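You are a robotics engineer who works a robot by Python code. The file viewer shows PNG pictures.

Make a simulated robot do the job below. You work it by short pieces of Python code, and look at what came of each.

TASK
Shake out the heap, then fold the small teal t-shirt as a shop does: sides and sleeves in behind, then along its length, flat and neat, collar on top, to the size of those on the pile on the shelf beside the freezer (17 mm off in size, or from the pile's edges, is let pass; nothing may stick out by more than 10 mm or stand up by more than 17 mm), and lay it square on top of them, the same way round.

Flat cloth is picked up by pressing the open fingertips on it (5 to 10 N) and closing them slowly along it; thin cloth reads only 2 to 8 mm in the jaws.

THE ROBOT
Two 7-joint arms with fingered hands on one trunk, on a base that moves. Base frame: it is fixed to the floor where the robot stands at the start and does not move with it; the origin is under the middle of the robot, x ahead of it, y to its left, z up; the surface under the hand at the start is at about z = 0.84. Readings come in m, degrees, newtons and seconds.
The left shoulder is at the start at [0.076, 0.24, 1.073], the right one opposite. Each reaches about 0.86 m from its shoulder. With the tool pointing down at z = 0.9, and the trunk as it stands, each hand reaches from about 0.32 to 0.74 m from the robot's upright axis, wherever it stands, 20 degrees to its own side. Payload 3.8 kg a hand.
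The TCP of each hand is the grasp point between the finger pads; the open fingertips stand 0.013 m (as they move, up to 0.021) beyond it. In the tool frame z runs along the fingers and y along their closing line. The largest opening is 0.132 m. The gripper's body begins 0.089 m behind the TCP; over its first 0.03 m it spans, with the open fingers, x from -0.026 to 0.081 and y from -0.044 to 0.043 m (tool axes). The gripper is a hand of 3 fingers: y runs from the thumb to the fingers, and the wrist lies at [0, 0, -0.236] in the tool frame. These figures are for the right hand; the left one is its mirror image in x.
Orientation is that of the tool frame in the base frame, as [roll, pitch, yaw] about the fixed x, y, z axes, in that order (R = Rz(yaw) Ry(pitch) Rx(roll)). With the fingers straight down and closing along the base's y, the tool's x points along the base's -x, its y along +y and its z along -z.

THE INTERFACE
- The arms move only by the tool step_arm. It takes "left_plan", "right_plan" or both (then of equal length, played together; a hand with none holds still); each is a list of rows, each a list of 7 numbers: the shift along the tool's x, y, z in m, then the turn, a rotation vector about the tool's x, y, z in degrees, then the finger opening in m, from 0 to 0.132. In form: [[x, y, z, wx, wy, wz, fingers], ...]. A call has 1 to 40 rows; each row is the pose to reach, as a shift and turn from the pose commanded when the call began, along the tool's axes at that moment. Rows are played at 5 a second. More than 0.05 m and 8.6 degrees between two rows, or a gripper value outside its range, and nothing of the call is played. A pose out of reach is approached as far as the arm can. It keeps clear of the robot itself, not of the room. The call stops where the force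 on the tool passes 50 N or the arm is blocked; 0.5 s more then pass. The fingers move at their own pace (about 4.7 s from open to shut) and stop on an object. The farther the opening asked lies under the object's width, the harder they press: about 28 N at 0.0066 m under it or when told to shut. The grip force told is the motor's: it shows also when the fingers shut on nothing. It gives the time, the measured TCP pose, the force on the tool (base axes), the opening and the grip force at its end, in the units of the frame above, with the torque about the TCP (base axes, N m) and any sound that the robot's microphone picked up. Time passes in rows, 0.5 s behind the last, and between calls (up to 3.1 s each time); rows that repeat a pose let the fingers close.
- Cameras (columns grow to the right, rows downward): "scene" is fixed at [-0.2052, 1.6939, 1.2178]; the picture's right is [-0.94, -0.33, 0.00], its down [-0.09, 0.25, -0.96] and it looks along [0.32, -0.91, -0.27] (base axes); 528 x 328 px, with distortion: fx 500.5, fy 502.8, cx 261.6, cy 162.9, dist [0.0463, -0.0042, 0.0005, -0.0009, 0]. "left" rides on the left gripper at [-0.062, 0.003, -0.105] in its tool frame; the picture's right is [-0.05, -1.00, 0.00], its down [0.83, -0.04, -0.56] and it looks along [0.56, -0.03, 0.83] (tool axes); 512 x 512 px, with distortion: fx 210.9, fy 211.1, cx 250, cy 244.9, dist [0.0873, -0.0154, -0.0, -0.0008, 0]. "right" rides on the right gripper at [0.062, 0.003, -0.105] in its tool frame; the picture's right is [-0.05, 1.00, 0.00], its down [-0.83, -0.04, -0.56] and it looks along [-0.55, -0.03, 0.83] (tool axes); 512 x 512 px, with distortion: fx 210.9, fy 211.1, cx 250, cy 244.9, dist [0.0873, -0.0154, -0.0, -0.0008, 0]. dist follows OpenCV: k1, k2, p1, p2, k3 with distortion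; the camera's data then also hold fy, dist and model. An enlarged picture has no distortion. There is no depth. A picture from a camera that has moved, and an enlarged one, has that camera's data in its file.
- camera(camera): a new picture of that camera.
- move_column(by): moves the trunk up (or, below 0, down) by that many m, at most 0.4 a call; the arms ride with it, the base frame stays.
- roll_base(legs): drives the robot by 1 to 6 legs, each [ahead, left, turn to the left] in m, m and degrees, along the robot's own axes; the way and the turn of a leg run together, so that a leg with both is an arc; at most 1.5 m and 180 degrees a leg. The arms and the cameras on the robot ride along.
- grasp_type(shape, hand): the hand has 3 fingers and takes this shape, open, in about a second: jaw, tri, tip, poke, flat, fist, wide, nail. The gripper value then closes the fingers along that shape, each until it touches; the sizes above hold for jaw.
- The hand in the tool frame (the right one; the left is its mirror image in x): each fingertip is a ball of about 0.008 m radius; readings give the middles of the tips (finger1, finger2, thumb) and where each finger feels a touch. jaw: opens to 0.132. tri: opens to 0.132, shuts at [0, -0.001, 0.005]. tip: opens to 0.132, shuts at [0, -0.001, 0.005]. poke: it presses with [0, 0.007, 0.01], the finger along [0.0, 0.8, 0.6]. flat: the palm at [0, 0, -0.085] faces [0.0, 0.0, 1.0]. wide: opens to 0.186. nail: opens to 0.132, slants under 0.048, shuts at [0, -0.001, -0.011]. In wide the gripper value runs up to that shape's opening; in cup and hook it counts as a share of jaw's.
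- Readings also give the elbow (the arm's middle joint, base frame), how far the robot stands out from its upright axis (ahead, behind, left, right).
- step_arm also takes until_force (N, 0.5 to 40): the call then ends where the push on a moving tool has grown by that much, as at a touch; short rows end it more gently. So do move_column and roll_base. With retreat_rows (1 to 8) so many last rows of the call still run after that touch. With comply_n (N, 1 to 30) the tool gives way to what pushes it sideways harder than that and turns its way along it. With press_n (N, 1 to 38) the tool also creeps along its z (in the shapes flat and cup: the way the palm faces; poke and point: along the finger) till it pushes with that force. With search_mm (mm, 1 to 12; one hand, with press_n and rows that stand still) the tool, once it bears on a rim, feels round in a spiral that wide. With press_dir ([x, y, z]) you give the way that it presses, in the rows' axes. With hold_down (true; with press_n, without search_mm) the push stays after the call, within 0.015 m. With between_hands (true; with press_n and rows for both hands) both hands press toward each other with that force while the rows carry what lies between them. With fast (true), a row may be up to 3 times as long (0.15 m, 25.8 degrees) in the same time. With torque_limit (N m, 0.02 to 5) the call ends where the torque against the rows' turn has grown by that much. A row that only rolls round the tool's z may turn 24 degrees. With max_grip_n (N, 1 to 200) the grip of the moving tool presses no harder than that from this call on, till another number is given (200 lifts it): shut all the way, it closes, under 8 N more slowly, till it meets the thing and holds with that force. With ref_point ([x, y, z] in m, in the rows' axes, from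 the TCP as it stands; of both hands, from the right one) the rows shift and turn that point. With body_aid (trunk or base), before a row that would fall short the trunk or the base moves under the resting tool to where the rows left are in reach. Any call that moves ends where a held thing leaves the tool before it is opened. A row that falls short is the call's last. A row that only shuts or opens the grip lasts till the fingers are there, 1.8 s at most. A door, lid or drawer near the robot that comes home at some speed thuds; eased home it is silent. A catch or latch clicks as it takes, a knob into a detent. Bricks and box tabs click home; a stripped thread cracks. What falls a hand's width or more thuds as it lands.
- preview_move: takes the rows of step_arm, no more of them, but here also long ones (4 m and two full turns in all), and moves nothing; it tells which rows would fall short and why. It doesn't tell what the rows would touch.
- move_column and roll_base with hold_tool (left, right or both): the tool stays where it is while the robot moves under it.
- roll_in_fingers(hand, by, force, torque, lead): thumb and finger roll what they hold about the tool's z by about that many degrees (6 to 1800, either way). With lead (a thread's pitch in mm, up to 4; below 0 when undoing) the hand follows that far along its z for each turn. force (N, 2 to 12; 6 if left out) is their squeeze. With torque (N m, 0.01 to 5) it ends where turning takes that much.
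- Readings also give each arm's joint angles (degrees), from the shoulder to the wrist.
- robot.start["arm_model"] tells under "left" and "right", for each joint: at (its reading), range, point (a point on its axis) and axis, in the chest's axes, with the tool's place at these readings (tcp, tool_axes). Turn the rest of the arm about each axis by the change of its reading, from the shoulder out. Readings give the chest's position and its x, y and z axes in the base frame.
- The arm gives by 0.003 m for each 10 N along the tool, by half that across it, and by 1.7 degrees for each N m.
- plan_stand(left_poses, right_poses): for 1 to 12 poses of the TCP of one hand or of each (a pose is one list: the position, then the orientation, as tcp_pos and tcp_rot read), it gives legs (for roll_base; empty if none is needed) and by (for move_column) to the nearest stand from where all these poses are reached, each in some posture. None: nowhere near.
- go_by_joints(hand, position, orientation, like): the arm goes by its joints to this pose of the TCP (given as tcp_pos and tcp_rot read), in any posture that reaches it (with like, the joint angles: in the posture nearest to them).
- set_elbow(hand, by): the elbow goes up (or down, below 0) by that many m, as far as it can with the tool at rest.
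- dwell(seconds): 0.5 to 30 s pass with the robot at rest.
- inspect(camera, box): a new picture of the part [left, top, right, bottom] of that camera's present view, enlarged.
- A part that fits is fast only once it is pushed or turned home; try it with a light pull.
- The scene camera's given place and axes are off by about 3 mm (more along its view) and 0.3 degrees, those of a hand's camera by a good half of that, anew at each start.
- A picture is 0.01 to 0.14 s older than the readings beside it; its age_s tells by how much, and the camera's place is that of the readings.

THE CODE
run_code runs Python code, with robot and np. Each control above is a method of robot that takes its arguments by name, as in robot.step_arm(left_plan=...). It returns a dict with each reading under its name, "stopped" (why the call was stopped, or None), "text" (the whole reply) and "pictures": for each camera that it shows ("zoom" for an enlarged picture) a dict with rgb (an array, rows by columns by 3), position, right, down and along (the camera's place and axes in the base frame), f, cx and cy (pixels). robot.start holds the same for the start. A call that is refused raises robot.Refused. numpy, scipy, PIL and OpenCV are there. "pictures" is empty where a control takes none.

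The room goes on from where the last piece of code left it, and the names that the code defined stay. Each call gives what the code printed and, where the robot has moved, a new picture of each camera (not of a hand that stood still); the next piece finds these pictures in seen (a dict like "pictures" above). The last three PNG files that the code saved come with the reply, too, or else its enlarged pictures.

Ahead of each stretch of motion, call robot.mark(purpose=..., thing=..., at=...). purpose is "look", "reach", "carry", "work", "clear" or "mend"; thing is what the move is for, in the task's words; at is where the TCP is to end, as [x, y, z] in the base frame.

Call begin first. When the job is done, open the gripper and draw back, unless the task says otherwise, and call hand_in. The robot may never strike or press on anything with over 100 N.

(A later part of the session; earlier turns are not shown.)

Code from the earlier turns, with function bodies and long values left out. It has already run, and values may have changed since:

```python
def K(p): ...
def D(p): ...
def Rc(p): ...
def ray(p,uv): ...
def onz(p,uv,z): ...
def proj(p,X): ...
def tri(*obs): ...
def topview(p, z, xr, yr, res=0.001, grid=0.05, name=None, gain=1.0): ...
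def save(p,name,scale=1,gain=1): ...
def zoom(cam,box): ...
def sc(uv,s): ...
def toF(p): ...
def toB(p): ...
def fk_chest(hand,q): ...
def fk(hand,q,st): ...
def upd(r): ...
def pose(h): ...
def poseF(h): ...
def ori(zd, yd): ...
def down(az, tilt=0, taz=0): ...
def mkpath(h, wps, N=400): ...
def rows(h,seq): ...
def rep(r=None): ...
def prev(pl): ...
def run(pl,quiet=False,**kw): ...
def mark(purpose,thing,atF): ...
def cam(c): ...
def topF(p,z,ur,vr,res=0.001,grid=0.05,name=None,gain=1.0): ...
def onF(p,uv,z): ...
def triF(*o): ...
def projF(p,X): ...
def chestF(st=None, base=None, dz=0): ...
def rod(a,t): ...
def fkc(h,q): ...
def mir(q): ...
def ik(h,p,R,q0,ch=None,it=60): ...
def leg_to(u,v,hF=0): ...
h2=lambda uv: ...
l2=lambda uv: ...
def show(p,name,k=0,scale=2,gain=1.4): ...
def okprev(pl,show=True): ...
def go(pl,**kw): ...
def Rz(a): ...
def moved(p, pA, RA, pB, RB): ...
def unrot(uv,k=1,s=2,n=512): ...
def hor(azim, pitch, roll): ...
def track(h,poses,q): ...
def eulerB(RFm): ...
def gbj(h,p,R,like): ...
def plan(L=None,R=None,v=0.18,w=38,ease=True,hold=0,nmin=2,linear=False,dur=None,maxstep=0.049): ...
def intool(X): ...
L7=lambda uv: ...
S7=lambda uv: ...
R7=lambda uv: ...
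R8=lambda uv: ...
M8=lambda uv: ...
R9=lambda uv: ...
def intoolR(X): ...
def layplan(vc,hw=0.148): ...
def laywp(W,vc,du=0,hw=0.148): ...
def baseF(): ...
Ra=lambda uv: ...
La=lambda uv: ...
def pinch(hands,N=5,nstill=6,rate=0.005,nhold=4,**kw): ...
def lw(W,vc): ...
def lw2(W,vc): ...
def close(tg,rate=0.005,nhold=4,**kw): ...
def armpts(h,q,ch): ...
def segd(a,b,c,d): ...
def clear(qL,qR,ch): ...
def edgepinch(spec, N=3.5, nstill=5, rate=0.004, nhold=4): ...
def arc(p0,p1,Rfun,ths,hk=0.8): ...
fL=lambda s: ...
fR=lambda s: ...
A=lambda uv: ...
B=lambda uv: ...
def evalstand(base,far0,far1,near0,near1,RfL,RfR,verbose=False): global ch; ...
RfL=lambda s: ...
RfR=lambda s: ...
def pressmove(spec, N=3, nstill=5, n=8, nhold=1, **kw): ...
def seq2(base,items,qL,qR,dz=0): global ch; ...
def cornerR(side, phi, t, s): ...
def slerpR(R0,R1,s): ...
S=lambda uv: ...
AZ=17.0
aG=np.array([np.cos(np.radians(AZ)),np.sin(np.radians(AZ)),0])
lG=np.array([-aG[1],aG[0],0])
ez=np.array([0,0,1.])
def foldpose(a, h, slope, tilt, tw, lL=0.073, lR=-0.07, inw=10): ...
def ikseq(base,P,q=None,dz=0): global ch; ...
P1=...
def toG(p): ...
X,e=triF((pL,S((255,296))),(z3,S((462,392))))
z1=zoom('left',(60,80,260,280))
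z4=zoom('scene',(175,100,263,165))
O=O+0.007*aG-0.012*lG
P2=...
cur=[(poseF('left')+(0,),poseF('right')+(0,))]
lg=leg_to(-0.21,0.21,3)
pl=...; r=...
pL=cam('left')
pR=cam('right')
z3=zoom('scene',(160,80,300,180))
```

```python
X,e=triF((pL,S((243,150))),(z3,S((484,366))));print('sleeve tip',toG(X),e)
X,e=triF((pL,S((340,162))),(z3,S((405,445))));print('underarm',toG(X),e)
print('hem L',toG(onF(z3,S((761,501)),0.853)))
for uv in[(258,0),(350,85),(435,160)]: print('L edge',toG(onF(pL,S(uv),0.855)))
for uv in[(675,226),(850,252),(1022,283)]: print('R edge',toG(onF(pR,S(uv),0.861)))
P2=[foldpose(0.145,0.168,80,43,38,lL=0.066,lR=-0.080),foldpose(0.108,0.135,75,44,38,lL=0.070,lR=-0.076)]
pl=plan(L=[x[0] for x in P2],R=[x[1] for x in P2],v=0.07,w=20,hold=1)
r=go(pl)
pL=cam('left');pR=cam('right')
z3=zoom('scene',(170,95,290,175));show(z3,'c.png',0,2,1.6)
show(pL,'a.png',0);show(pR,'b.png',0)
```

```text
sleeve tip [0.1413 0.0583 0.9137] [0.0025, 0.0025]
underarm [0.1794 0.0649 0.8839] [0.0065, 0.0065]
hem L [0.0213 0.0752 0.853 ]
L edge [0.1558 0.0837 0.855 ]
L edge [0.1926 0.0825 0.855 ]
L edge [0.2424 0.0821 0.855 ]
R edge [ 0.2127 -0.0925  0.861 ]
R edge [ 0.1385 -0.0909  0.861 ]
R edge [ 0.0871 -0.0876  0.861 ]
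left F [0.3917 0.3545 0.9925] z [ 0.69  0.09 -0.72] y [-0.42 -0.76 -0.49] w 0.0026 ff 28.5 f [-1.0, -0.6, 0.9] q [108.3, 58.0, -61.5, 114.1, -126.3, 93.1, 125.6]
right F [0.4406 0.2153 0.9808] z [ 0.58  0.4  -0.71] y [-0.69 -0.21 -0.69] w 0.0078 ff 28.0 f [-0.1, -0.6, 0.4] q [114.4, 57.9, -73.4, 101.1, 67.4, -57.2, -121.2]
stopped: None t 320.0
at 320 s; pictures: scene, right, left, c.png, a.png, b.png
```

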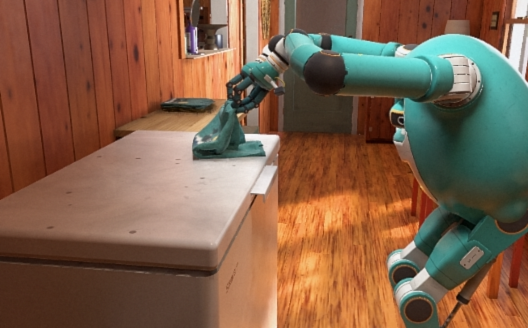

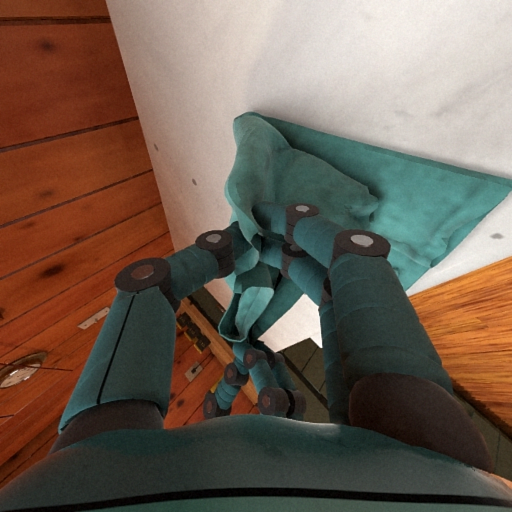

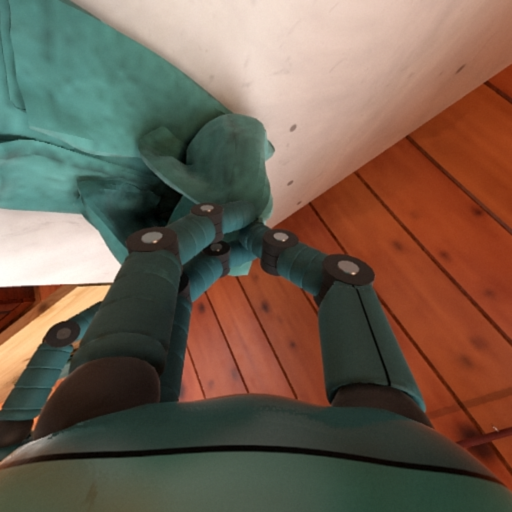

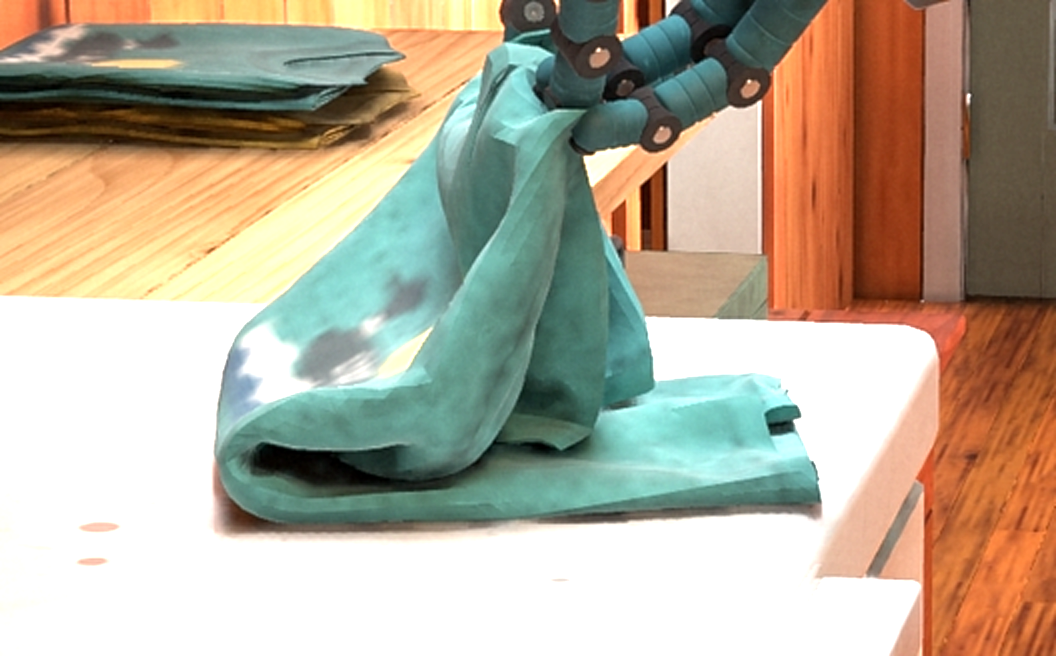

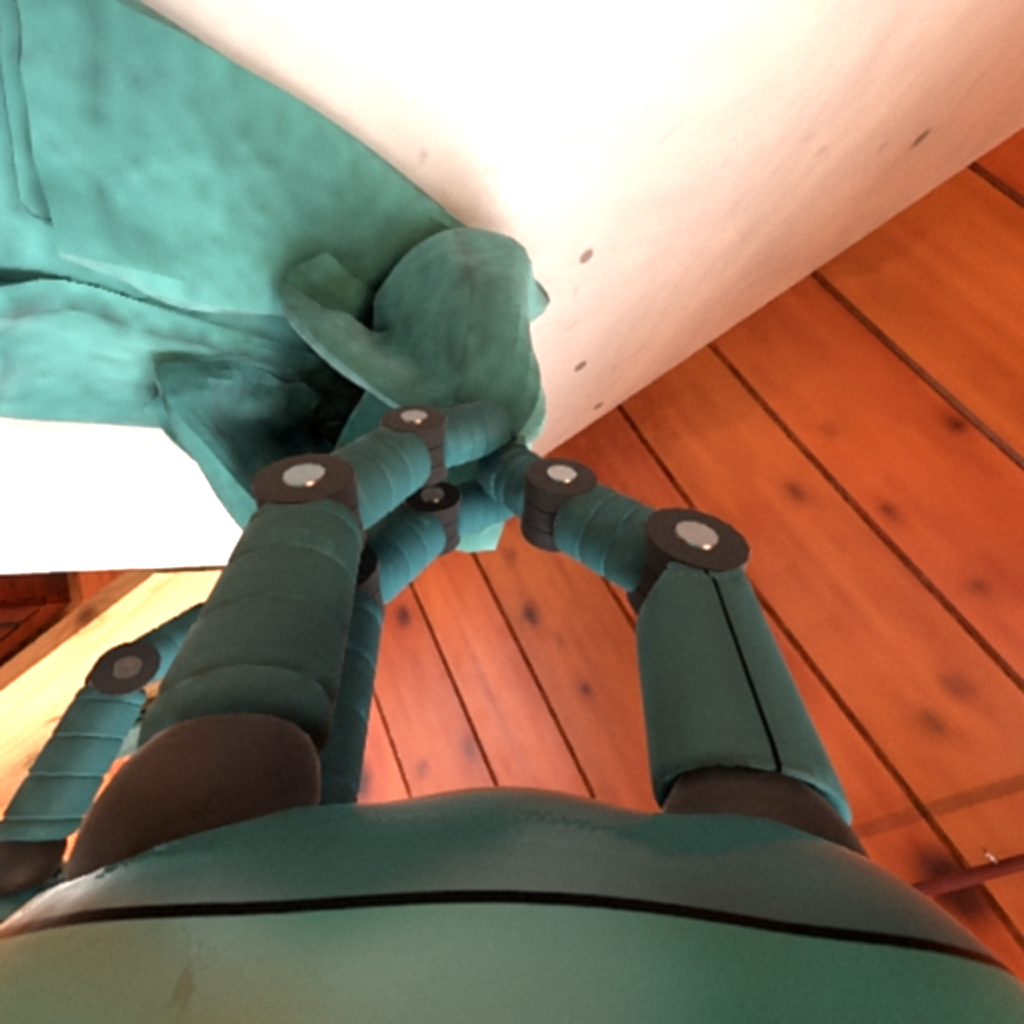

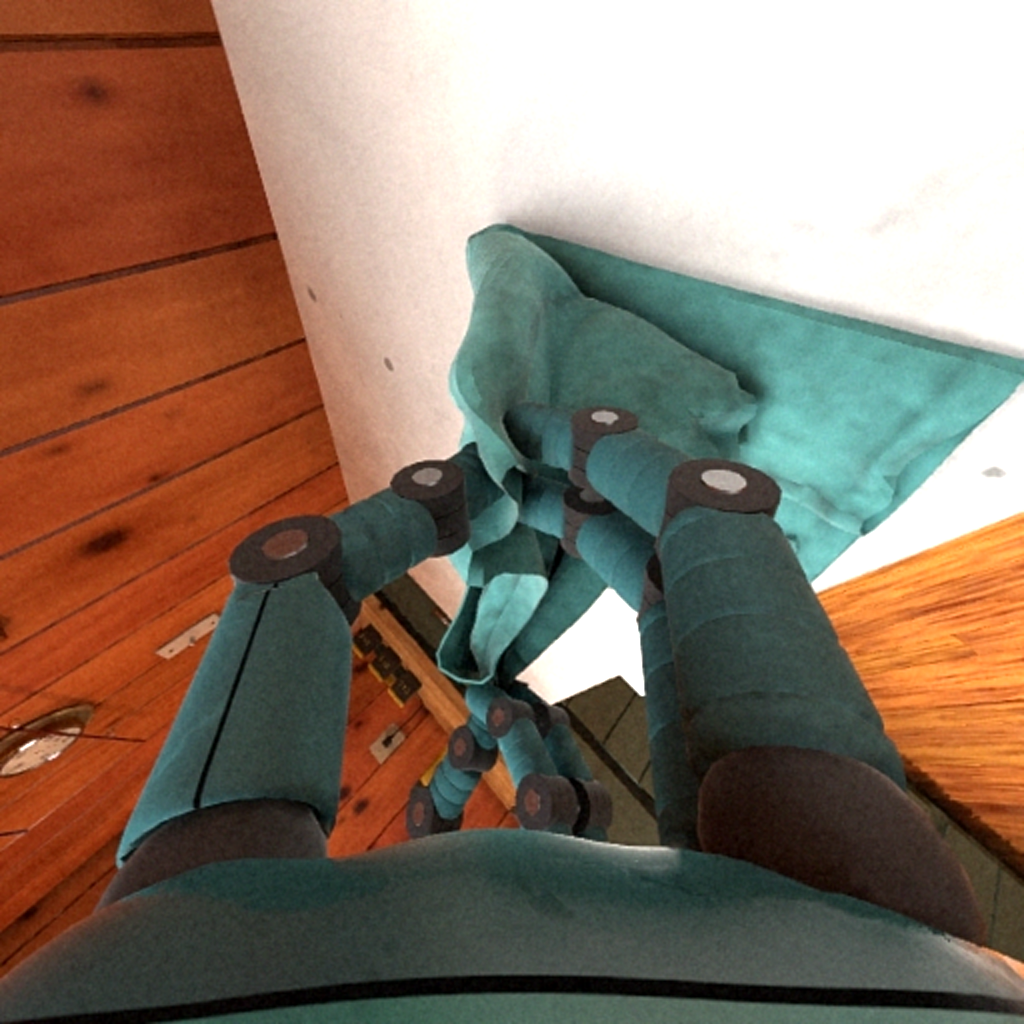

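```python
def onL(p,uv,l):
    d=toF(ray(p,uv)[0]);o=toF(p['position']);t=(l-(o-O)@lG)/(d@lG);return toG(o+t*d)
print('apex L',onL(z3,S((218,460)),0.08),'top of loop L',onL(z3,S((300,390)),0.07),onL(z3,S((425,375)),0.08))
print('hem L',toG(onF(z3,S((820,503)),0.853)))
print('apex L (Lcam)',toG(onF(pL,S((549,300)),0.868)))
print('apex R (Rcam)',toG(onF(pR,S((470,240)),0.872)),toG(onF(pR,S((500,225)),0.866)))
print('hem R',toG(onF(pR,S((1023,375)),0.861)),toG(onF(pR,S((865,533)),0.861)),toG(onF(pR,S((812,582)),0.858)))
for uv in[(160,10),(300,105),(450,222)]: print('L edge',toG(onF(pL,S(uv),0.855)))
X,e=triF((pL,S((325,254))),(z3,S((562,449))));print('sleeve tip',toG(X),e)
for z_ in(0.87,0.88,0.89): print('bulge',toG(onF(pL,S((470,229)),z_)),toG(onF(pL,S((520,243)),z_)))
z1=zoom('left',(110,80,310,280));show(z1,'a.png',0,2,1.8)
z2=zoom('right',(210,90,410,290));show(z2,'b.png',0,2,1.8)
```

```text
apex L [0.2271 0.08   0.8767] top of loop L [0.1987 0.07   0.8977] [0.1568 0.08   0.9039]
hem L [0.0211 0.0748 0.853 ]
apex L (Lcam) [0.2455 0.0771 0.868 ]
apex R (Rcam) [ 0.2308 -0.0876  0.872 ] [ 0.2142 -0.0953  0.866 ]
hem R [ 0.016  -0.0814  0.861 ] [ 0.0172 -0.0082  0.861 ] [0.019  0.0348 0.858 ]
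L edge [0.0551 0.08   0.855 ]
L edge [0.0907 0.0814 0.855 ]
L edge [0.1633 0.0785 0.855 ]
sleeve tip [0.1088 0.046  0.8686] [0.0009, 0.0009]
bulge [0.1614 0.0851 0.87  ] [0.1923 0.0931 0.87  ]
bulge [0.1521 0.0878 0.88  ] [0.1811 0.0953 0.88  ]
bulge [0.1428 0.0905 0.89  ] [0.1699 0.0975 0.89  ]
at 321 s; pictures: a.png, b.png
```

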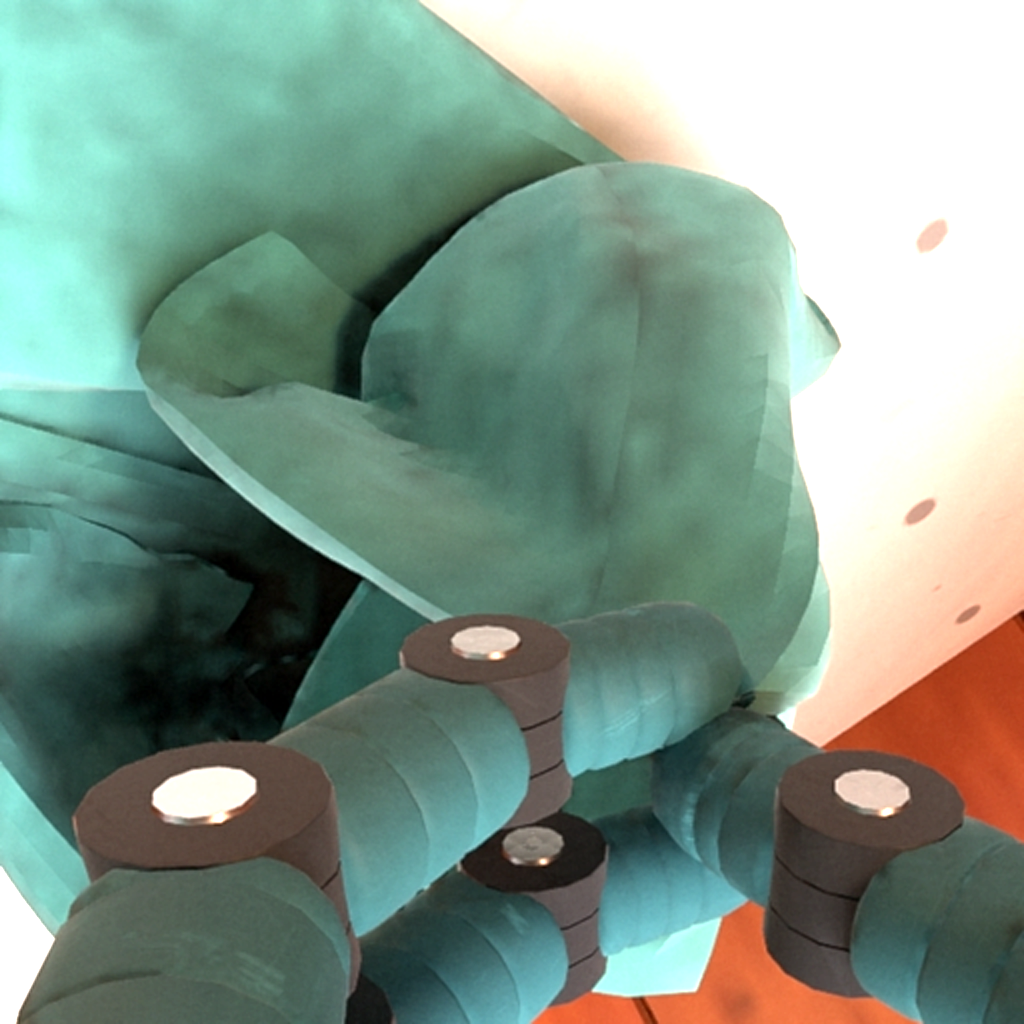

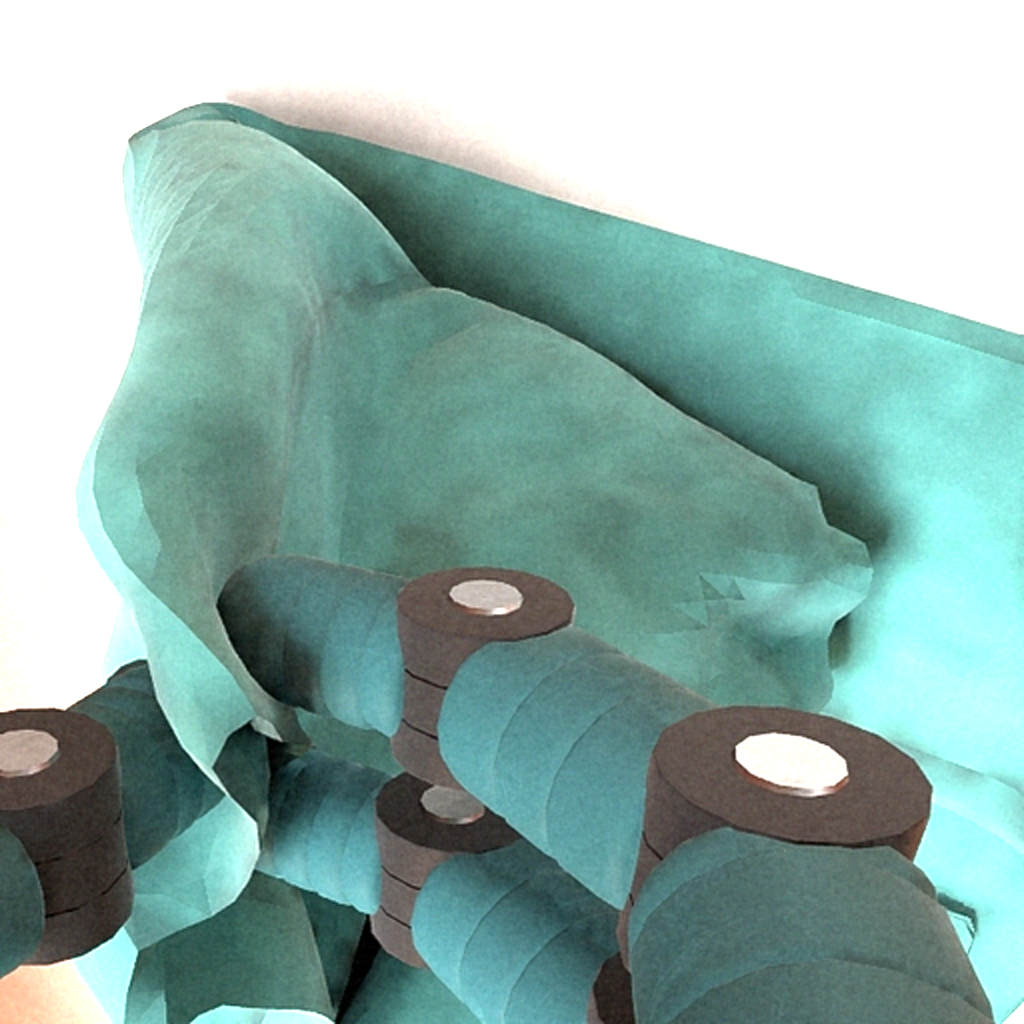

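```python
P2=[foldpose(0.085,0.132,65,45,32,lL=0.073,lR=-0.076),foldpose(0.062,0.118,50,46,26,lL=0.074,lR=-0.076)]
pl=plan(L=[x[0] for x in P2],R=[x[1] for x in P2],v=0.05,w=15,hold=1)
r=go(pl)
pL=cam('left');pR=cam('right')
z3=zoom('scene',(170,95,290,175));show(z3,'c.png',0,2,1.6)
show(pL,'a.png',0);show(pR,'b.png',0)
```

```text
left F [0.3461 0.3444 0.9755] z [ 0.72  0.09 -0.69] y [-0.51 -0.61 -0.61] w 0.0026 ff 27.4 f [-1.0, -0.6, 0.7] q [109.1, 58.9, -65.5, 124.9, -128.2, 96.5, 123.8]
right F [0.4026 0.2027 0.966 ] z [ 0.61  0.4  -0.68] y [-0.66 -0.2  -0.72] w 0.0078 ff 27.9 f [0.2, -0.3, 0.3] q [111.5, 62.5, -73.2, 113.0, 59.4, -58.2, -112.0]
stopped: None t 322.8
at 323 s; pictures: scene, right, left, c.png, a.png, b.png
```

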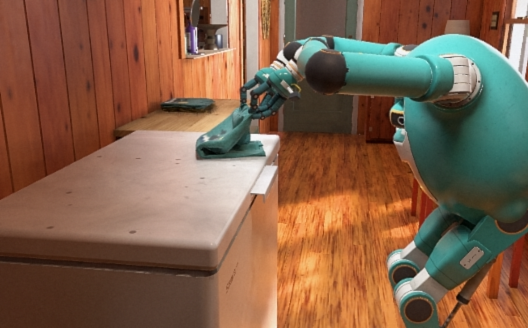

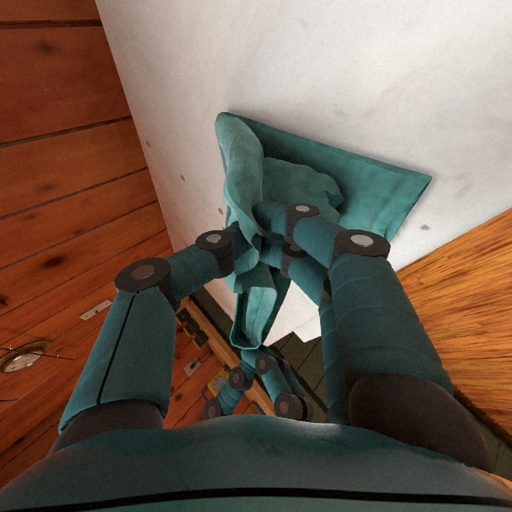

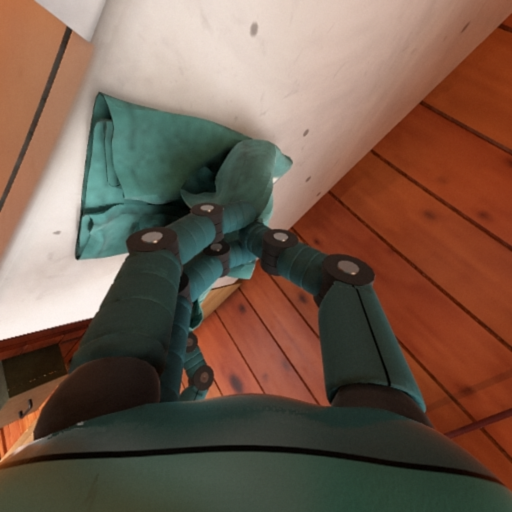

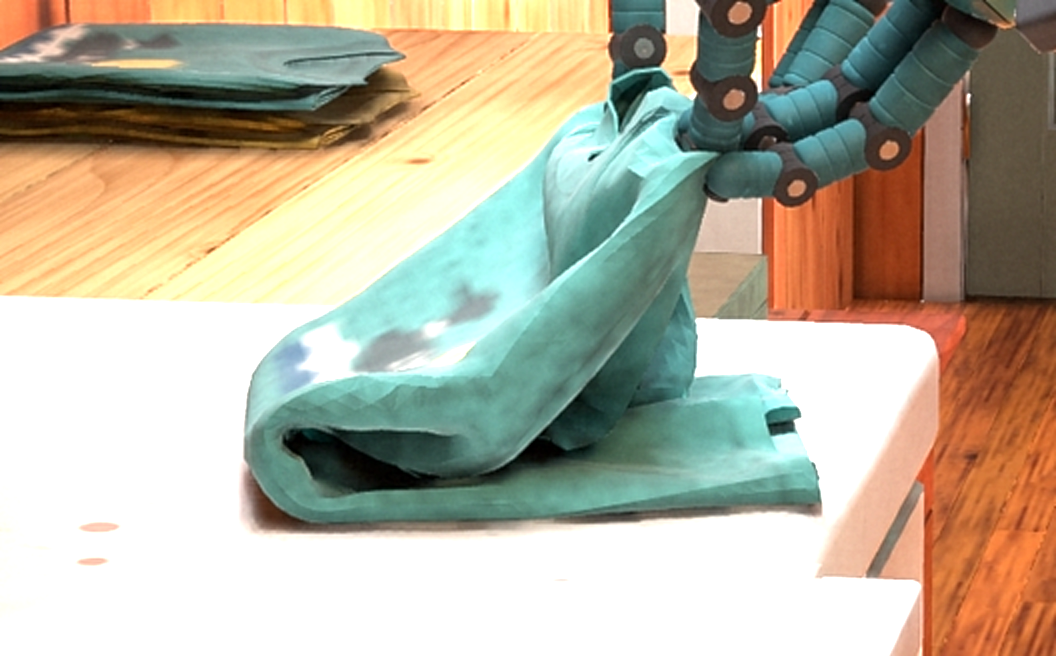

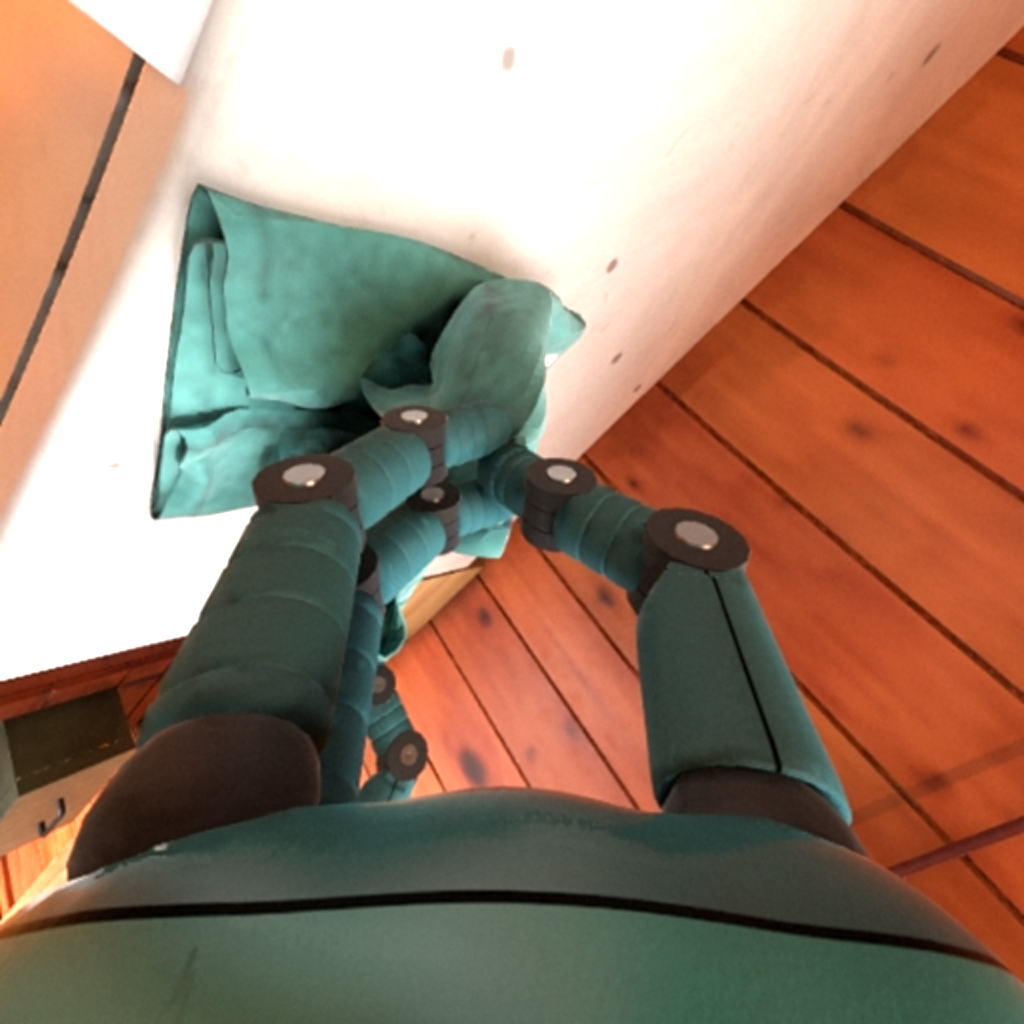

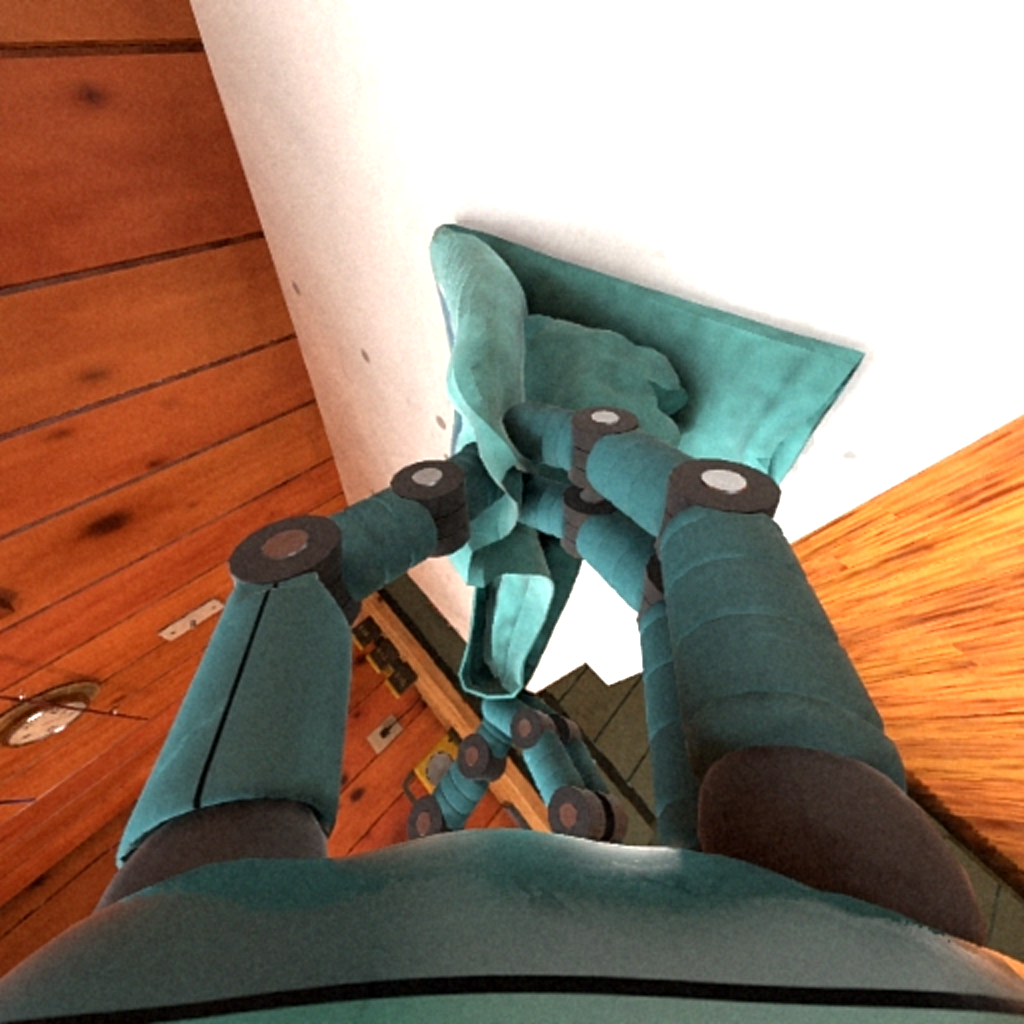

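```python
P2=[foldpose(0.036,0.088,35,47,22,lL=0.074,lR=-0.076),foldpose(0.022,0.052,10,48,20,lL=0.074,lR=-0.076)]
pl=plan(L=[x[0] for x in P2],R=[x[1] for x in P2],v=0.05,w=15,hold=1)
r=go(pl)
pL=cam('left');pR=cam('right')
z3=zoom('scene',(180,105,300,185));show(z3,'c.png',0,2,1.6)
show(pL,'a.png',0);show(pR,'b.png',0)
```

```text
left F [0.3074 0.3334 0.9098] z [ 0.73  0.09 -0.67] y [-0.54 -0.52 -0.66] w 0.0026 ff 27.9 f [-1.1, -0.6, 1.0] q [103.7, 55.6, -73.1, 133.1, -139.1, 99.3, 128.6]
right F [0.37   0.1933 0.91  ] z [ 0.63  0.42 -0.65] y [-0.64 -0.19 -0.74] w 0.0078 ff 28.7 f [0.1, -1.0, 0.5] q [102.9, 64.1, -74.7, 122.2, 44.4, -57.5, -102.5]
stopped: None t 325.9
at 326 s; pictures: scene, right, left, c.png, a.png, b.png
```

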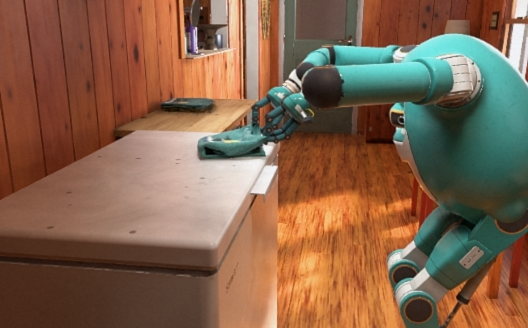

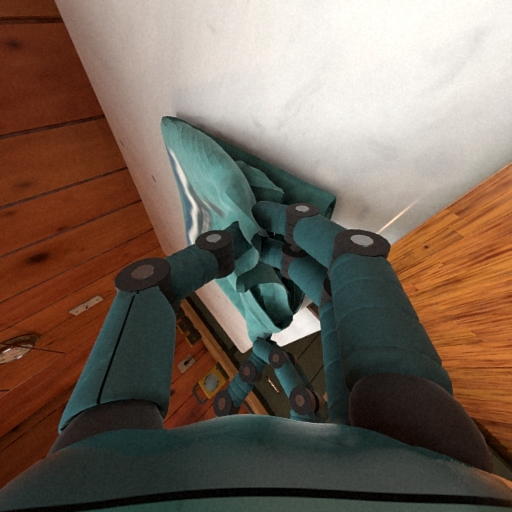

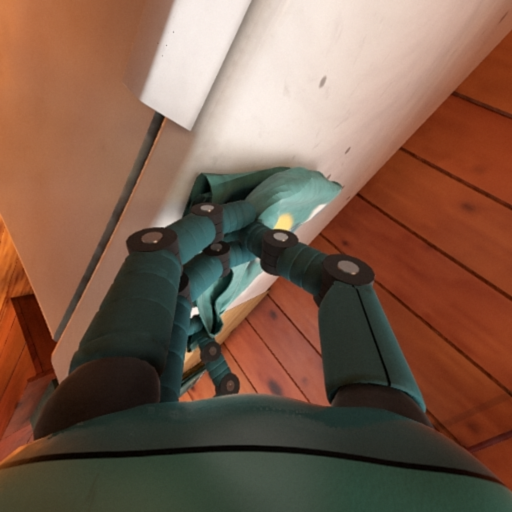

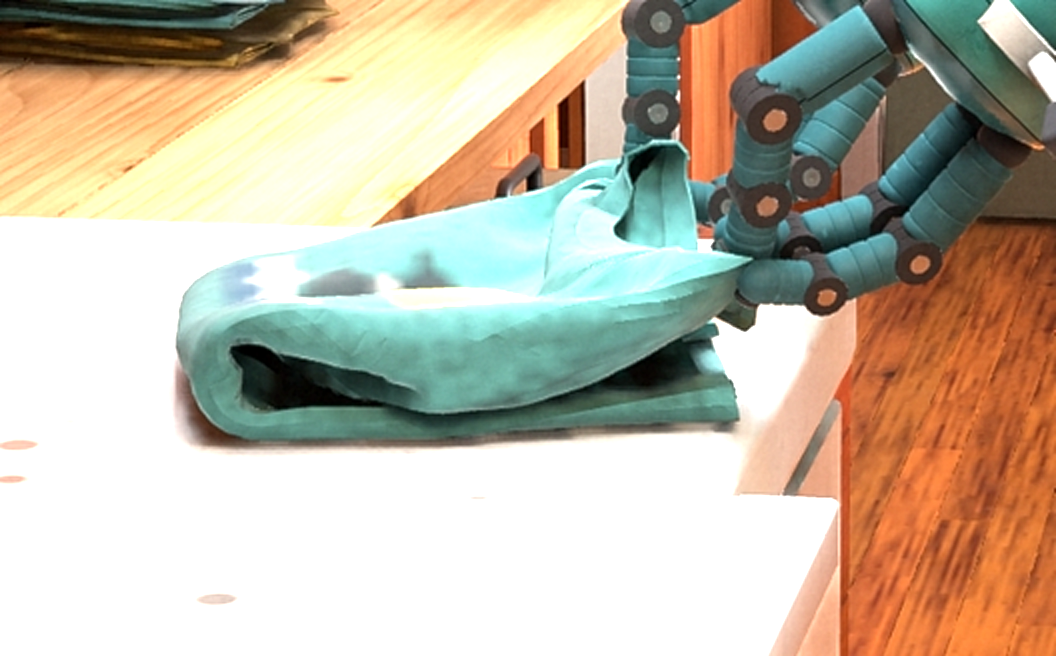

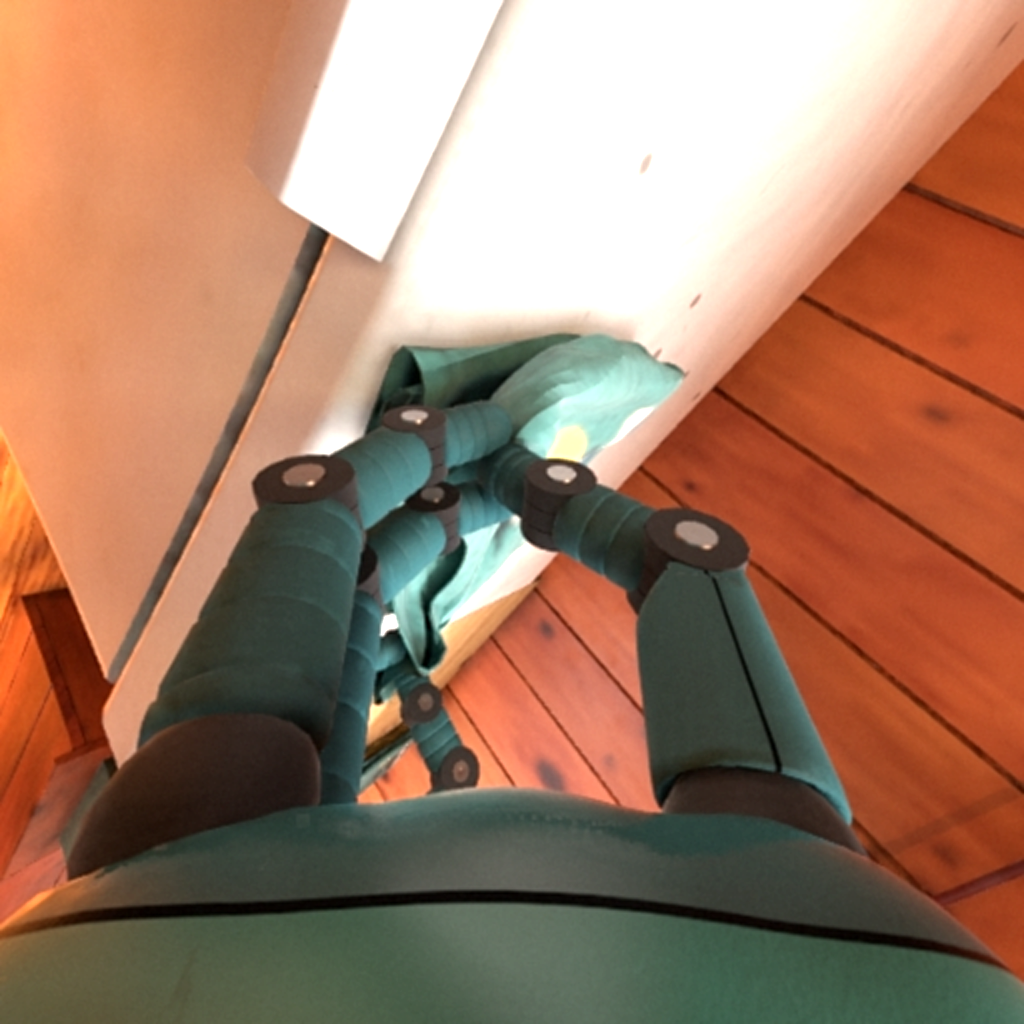

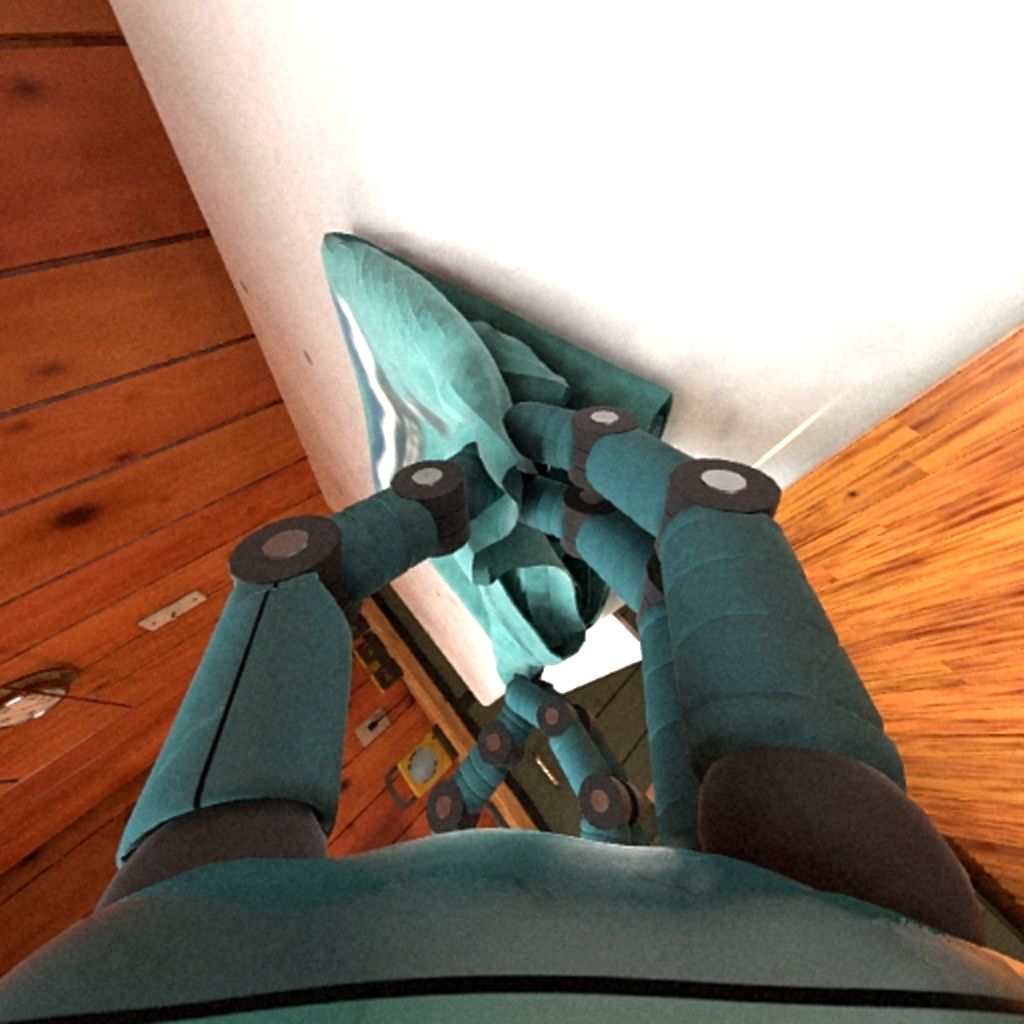

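```python
E=foldpose(0.019,0.032,0,50,15,lL=0.079,lR=-0.081)
pl=plan(L=[E[0]],R=[E[1]],v=0.04,w=15,hold=1)
r=go(pl)
z3=zoom('scene',(180,105,300,185));show(z3,'a.png',0,2,1.5)
mark('clear','shoulders of the t-shirt',E[0][0]-0.05*aG+0.03*ez)
pl0,Rl=poseF('left');pr0,Rr=poseF('right')
n=5
pl={'left':[(pl0-Rl[:,1]*0.010*(i+1)/n,Rl,0.003+0.025*(i+1)/n) for i in range(n)]+[(pl0-Rl[:,1]*0.010,Rl,0.028)],
    'right':[(pr0-Rr[:,1]*0.009*(i+1)/n,Rr,0.008+0.024*(i+1)/n) for i in range(n)]+[(pr0-Rr[:,1]*0.009,Rr,0.032)]}
r=run(pl,quiet=True);print(r['stopped'])
pl0,Rl=poseF('left');pr0,Rr=poseF('right')
pl=plan(L=[(pl0-0.035*aG+0.002*ez,Rl,0.04)],R=[(pr0-0.05*aG+0.002*ez,Rr,0.045)],v=0.06)
r=go(pl)
pL=cam('left');pR=cam('right')
z3=zoom('scene',(180,105,300,185));show(z3,'c.png',0,2,1.5)
show(pR,'b.png',0)
```

```text
left F [0.3038 0.337  0.8899] z [ 0.76  0.09 -0.64] y [-0.55 -0.43 -0.71] w 0.0022 ff 28.3 f [-1.5, -0.8, 0.8] q [102.1, 55.4, -77.6, 134.7, -145.8, 98.9, 125.7]
right F [0.3676 0.1875 0.8925] z [ 0.66  0.41 -0.63] y [-0.62 -0.19 -0.76] w 0.0078 ff 28.1 f [0.3, -0.6, 0.3] q [99.6, 64.2, -75.3, 123.7, 37.8, -57.4, -99.8]
stopped: None t 327.3
None
left F [0.2752 0.3306 0.8983] z [ 0.76  0.09 -0.64] y [-0.55 -0.43 -0.71] w 0.0377 ff 0.1 f [-1.0, -0.6, 0.9] q [106.7, 54.2, -80.9, 139.5, -142.6, 102.7, 132.1]
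right F [0.3252 0.1737 0.9016] z [ 0.66  0.41 -0.63] y [-0.62 -0.19 -0.76] w 0.0437 ff 0.0 f [0.0, -0.8, 0.7] q [98.7, 68.1, -74.2, 133.4, 36.5, -62.1, -95.8]
stopped: None t 330.5
at 331 s; pictures: scene, right, left, a.png, c.png, b.png
```

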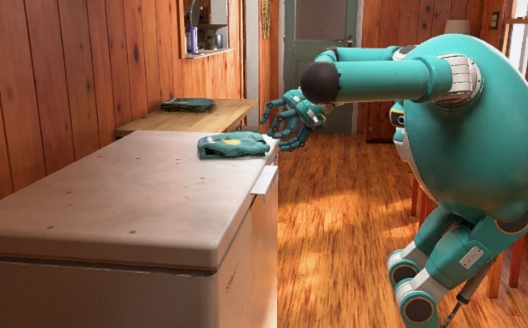

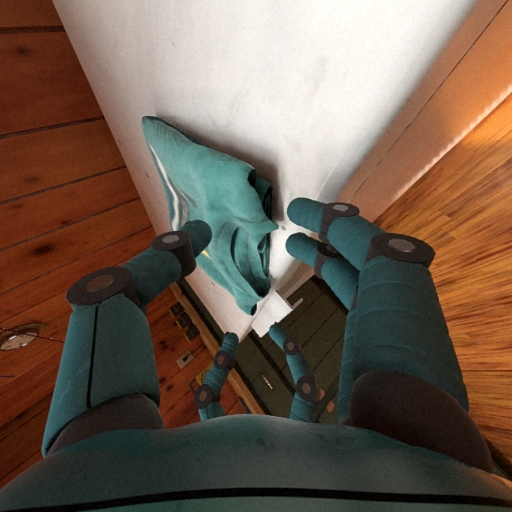

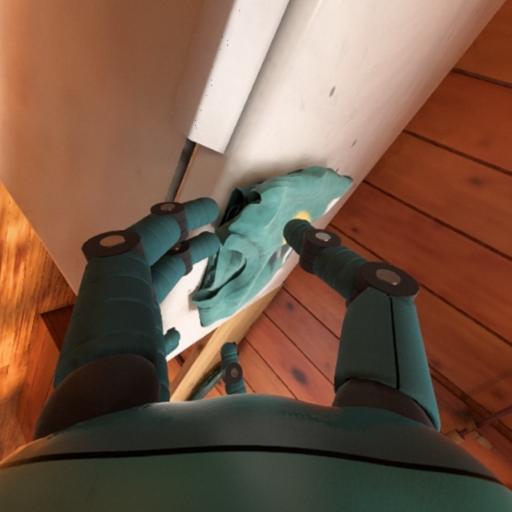

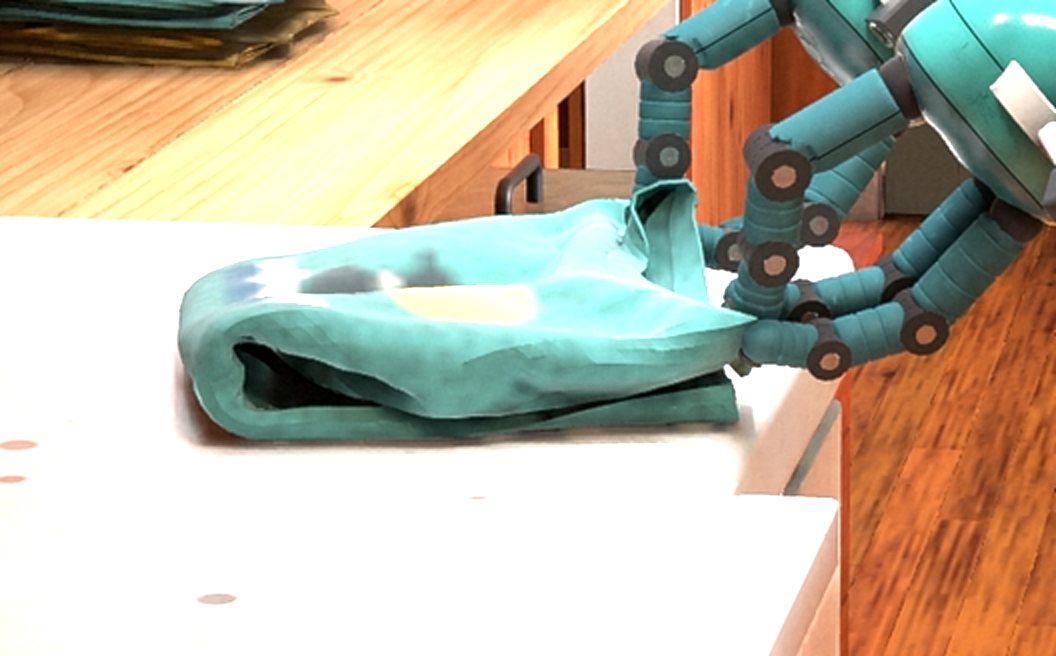

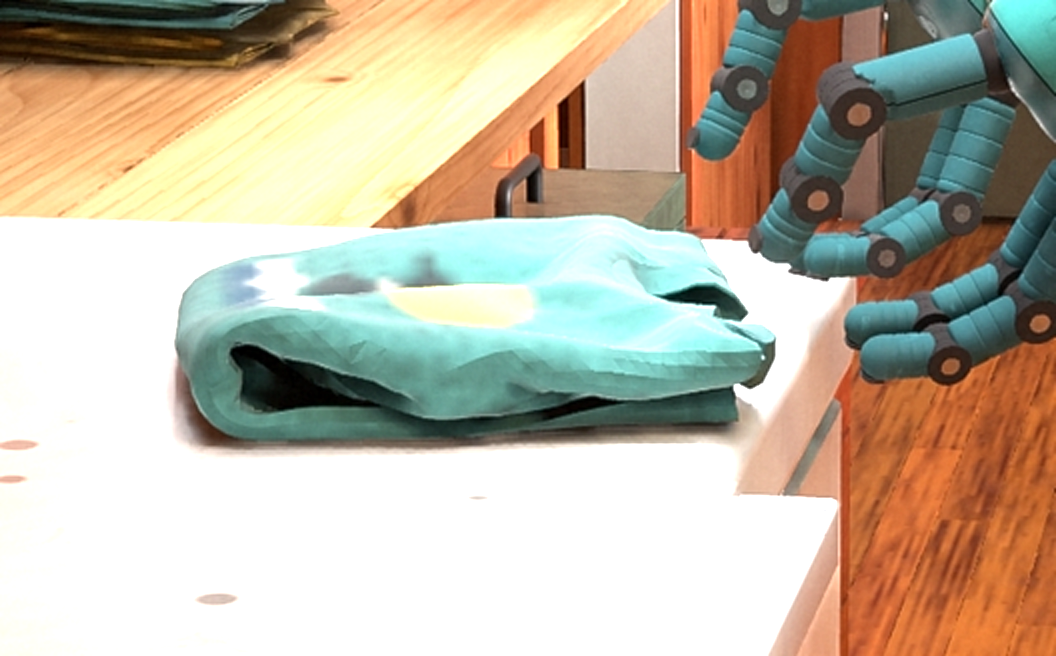

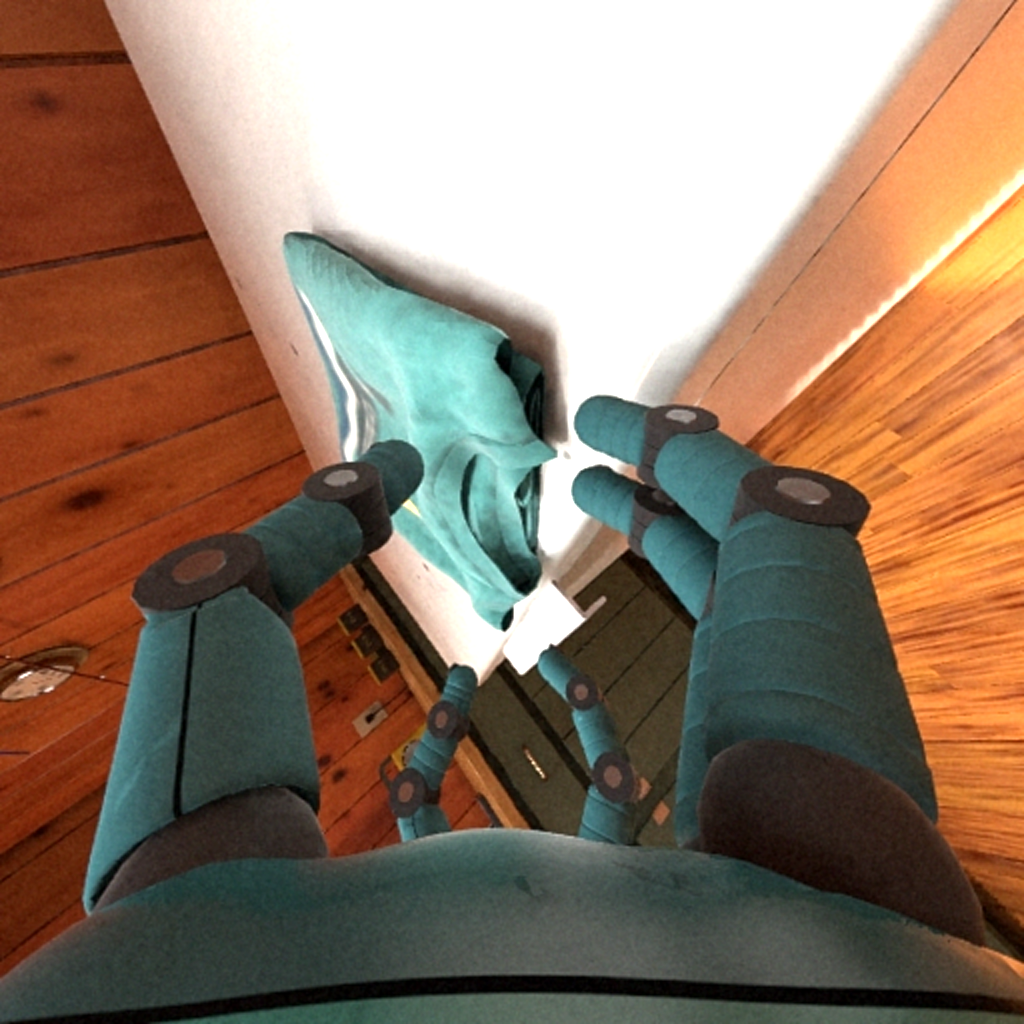

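```python
def G(a,l,z): return O+a*aG+l*lG+z*ez
mark('reach','folded t-shirt, to smooth it flat',G(0.11,0.075,0.98))
pl0,Rl=poseF('left');pr0,Rr=poseF('right')
Rv=down(180+AZ,6,AZ)
pl=plan(L=[(pl0+0.02*aG+0.05*ez,slerpR(Rl,Rv,0.35),0.06),(G(0.11,0.075,0.99),Rv,0.10)],R=[(pr0+0.02*aG+0.05*ez,slerpR(Rr,Rv,0.35),0.06),(G(0.11,-0.08,0.995),Rv,0.10)],v=0.14,w=32,hold=1)
r=go(pl)
pL=cam('left');pR=cam('right')
def topG(p,z,ar,lr,res,name,gain=1.2,grid=0.02):
    q=dict(p);M=np.array([aG,lG,ez])
    q['position']=M@(toF(p['position'])-O)
    for k in('right','down','along'): q[k]=M@toF(p[k])
    return topview(q,z,ar,lr,res,grid,name,gain)
topG(pL,0.875,(-0.04,0.26),(-0.14,0.14),0.0003,'a.png');topG(pR,0.88,(-0.04,0.26),(-0.14,0.14),0.0003,'b.png')
```

```text
left F [0.3969 0.3606 0.9915] z [ 0.1   0.03 -0.99] y [-0.95 -0.29 -0.1 ] w 0.0977 ff 0.1 f [0.0, -0.5, 0.6] q [120.3, 48.7, -67.8, 72.9, -88.3, 100.7, 65.4]
right F [0.4424 0.2124 0.9959] z [ 0.1   0.03 -0.99] y [-0.95 -0.29 -0.11] w 0.0992 ff 0.1 f [0.1, -0.6, -0.3] q [127.7, 31.3, -75.1, 47.6, 95.6, -95.4, -149.3]
stopped: None t 333.6
at 334 s; pictures: scene, right, left, a.png, b.png
```

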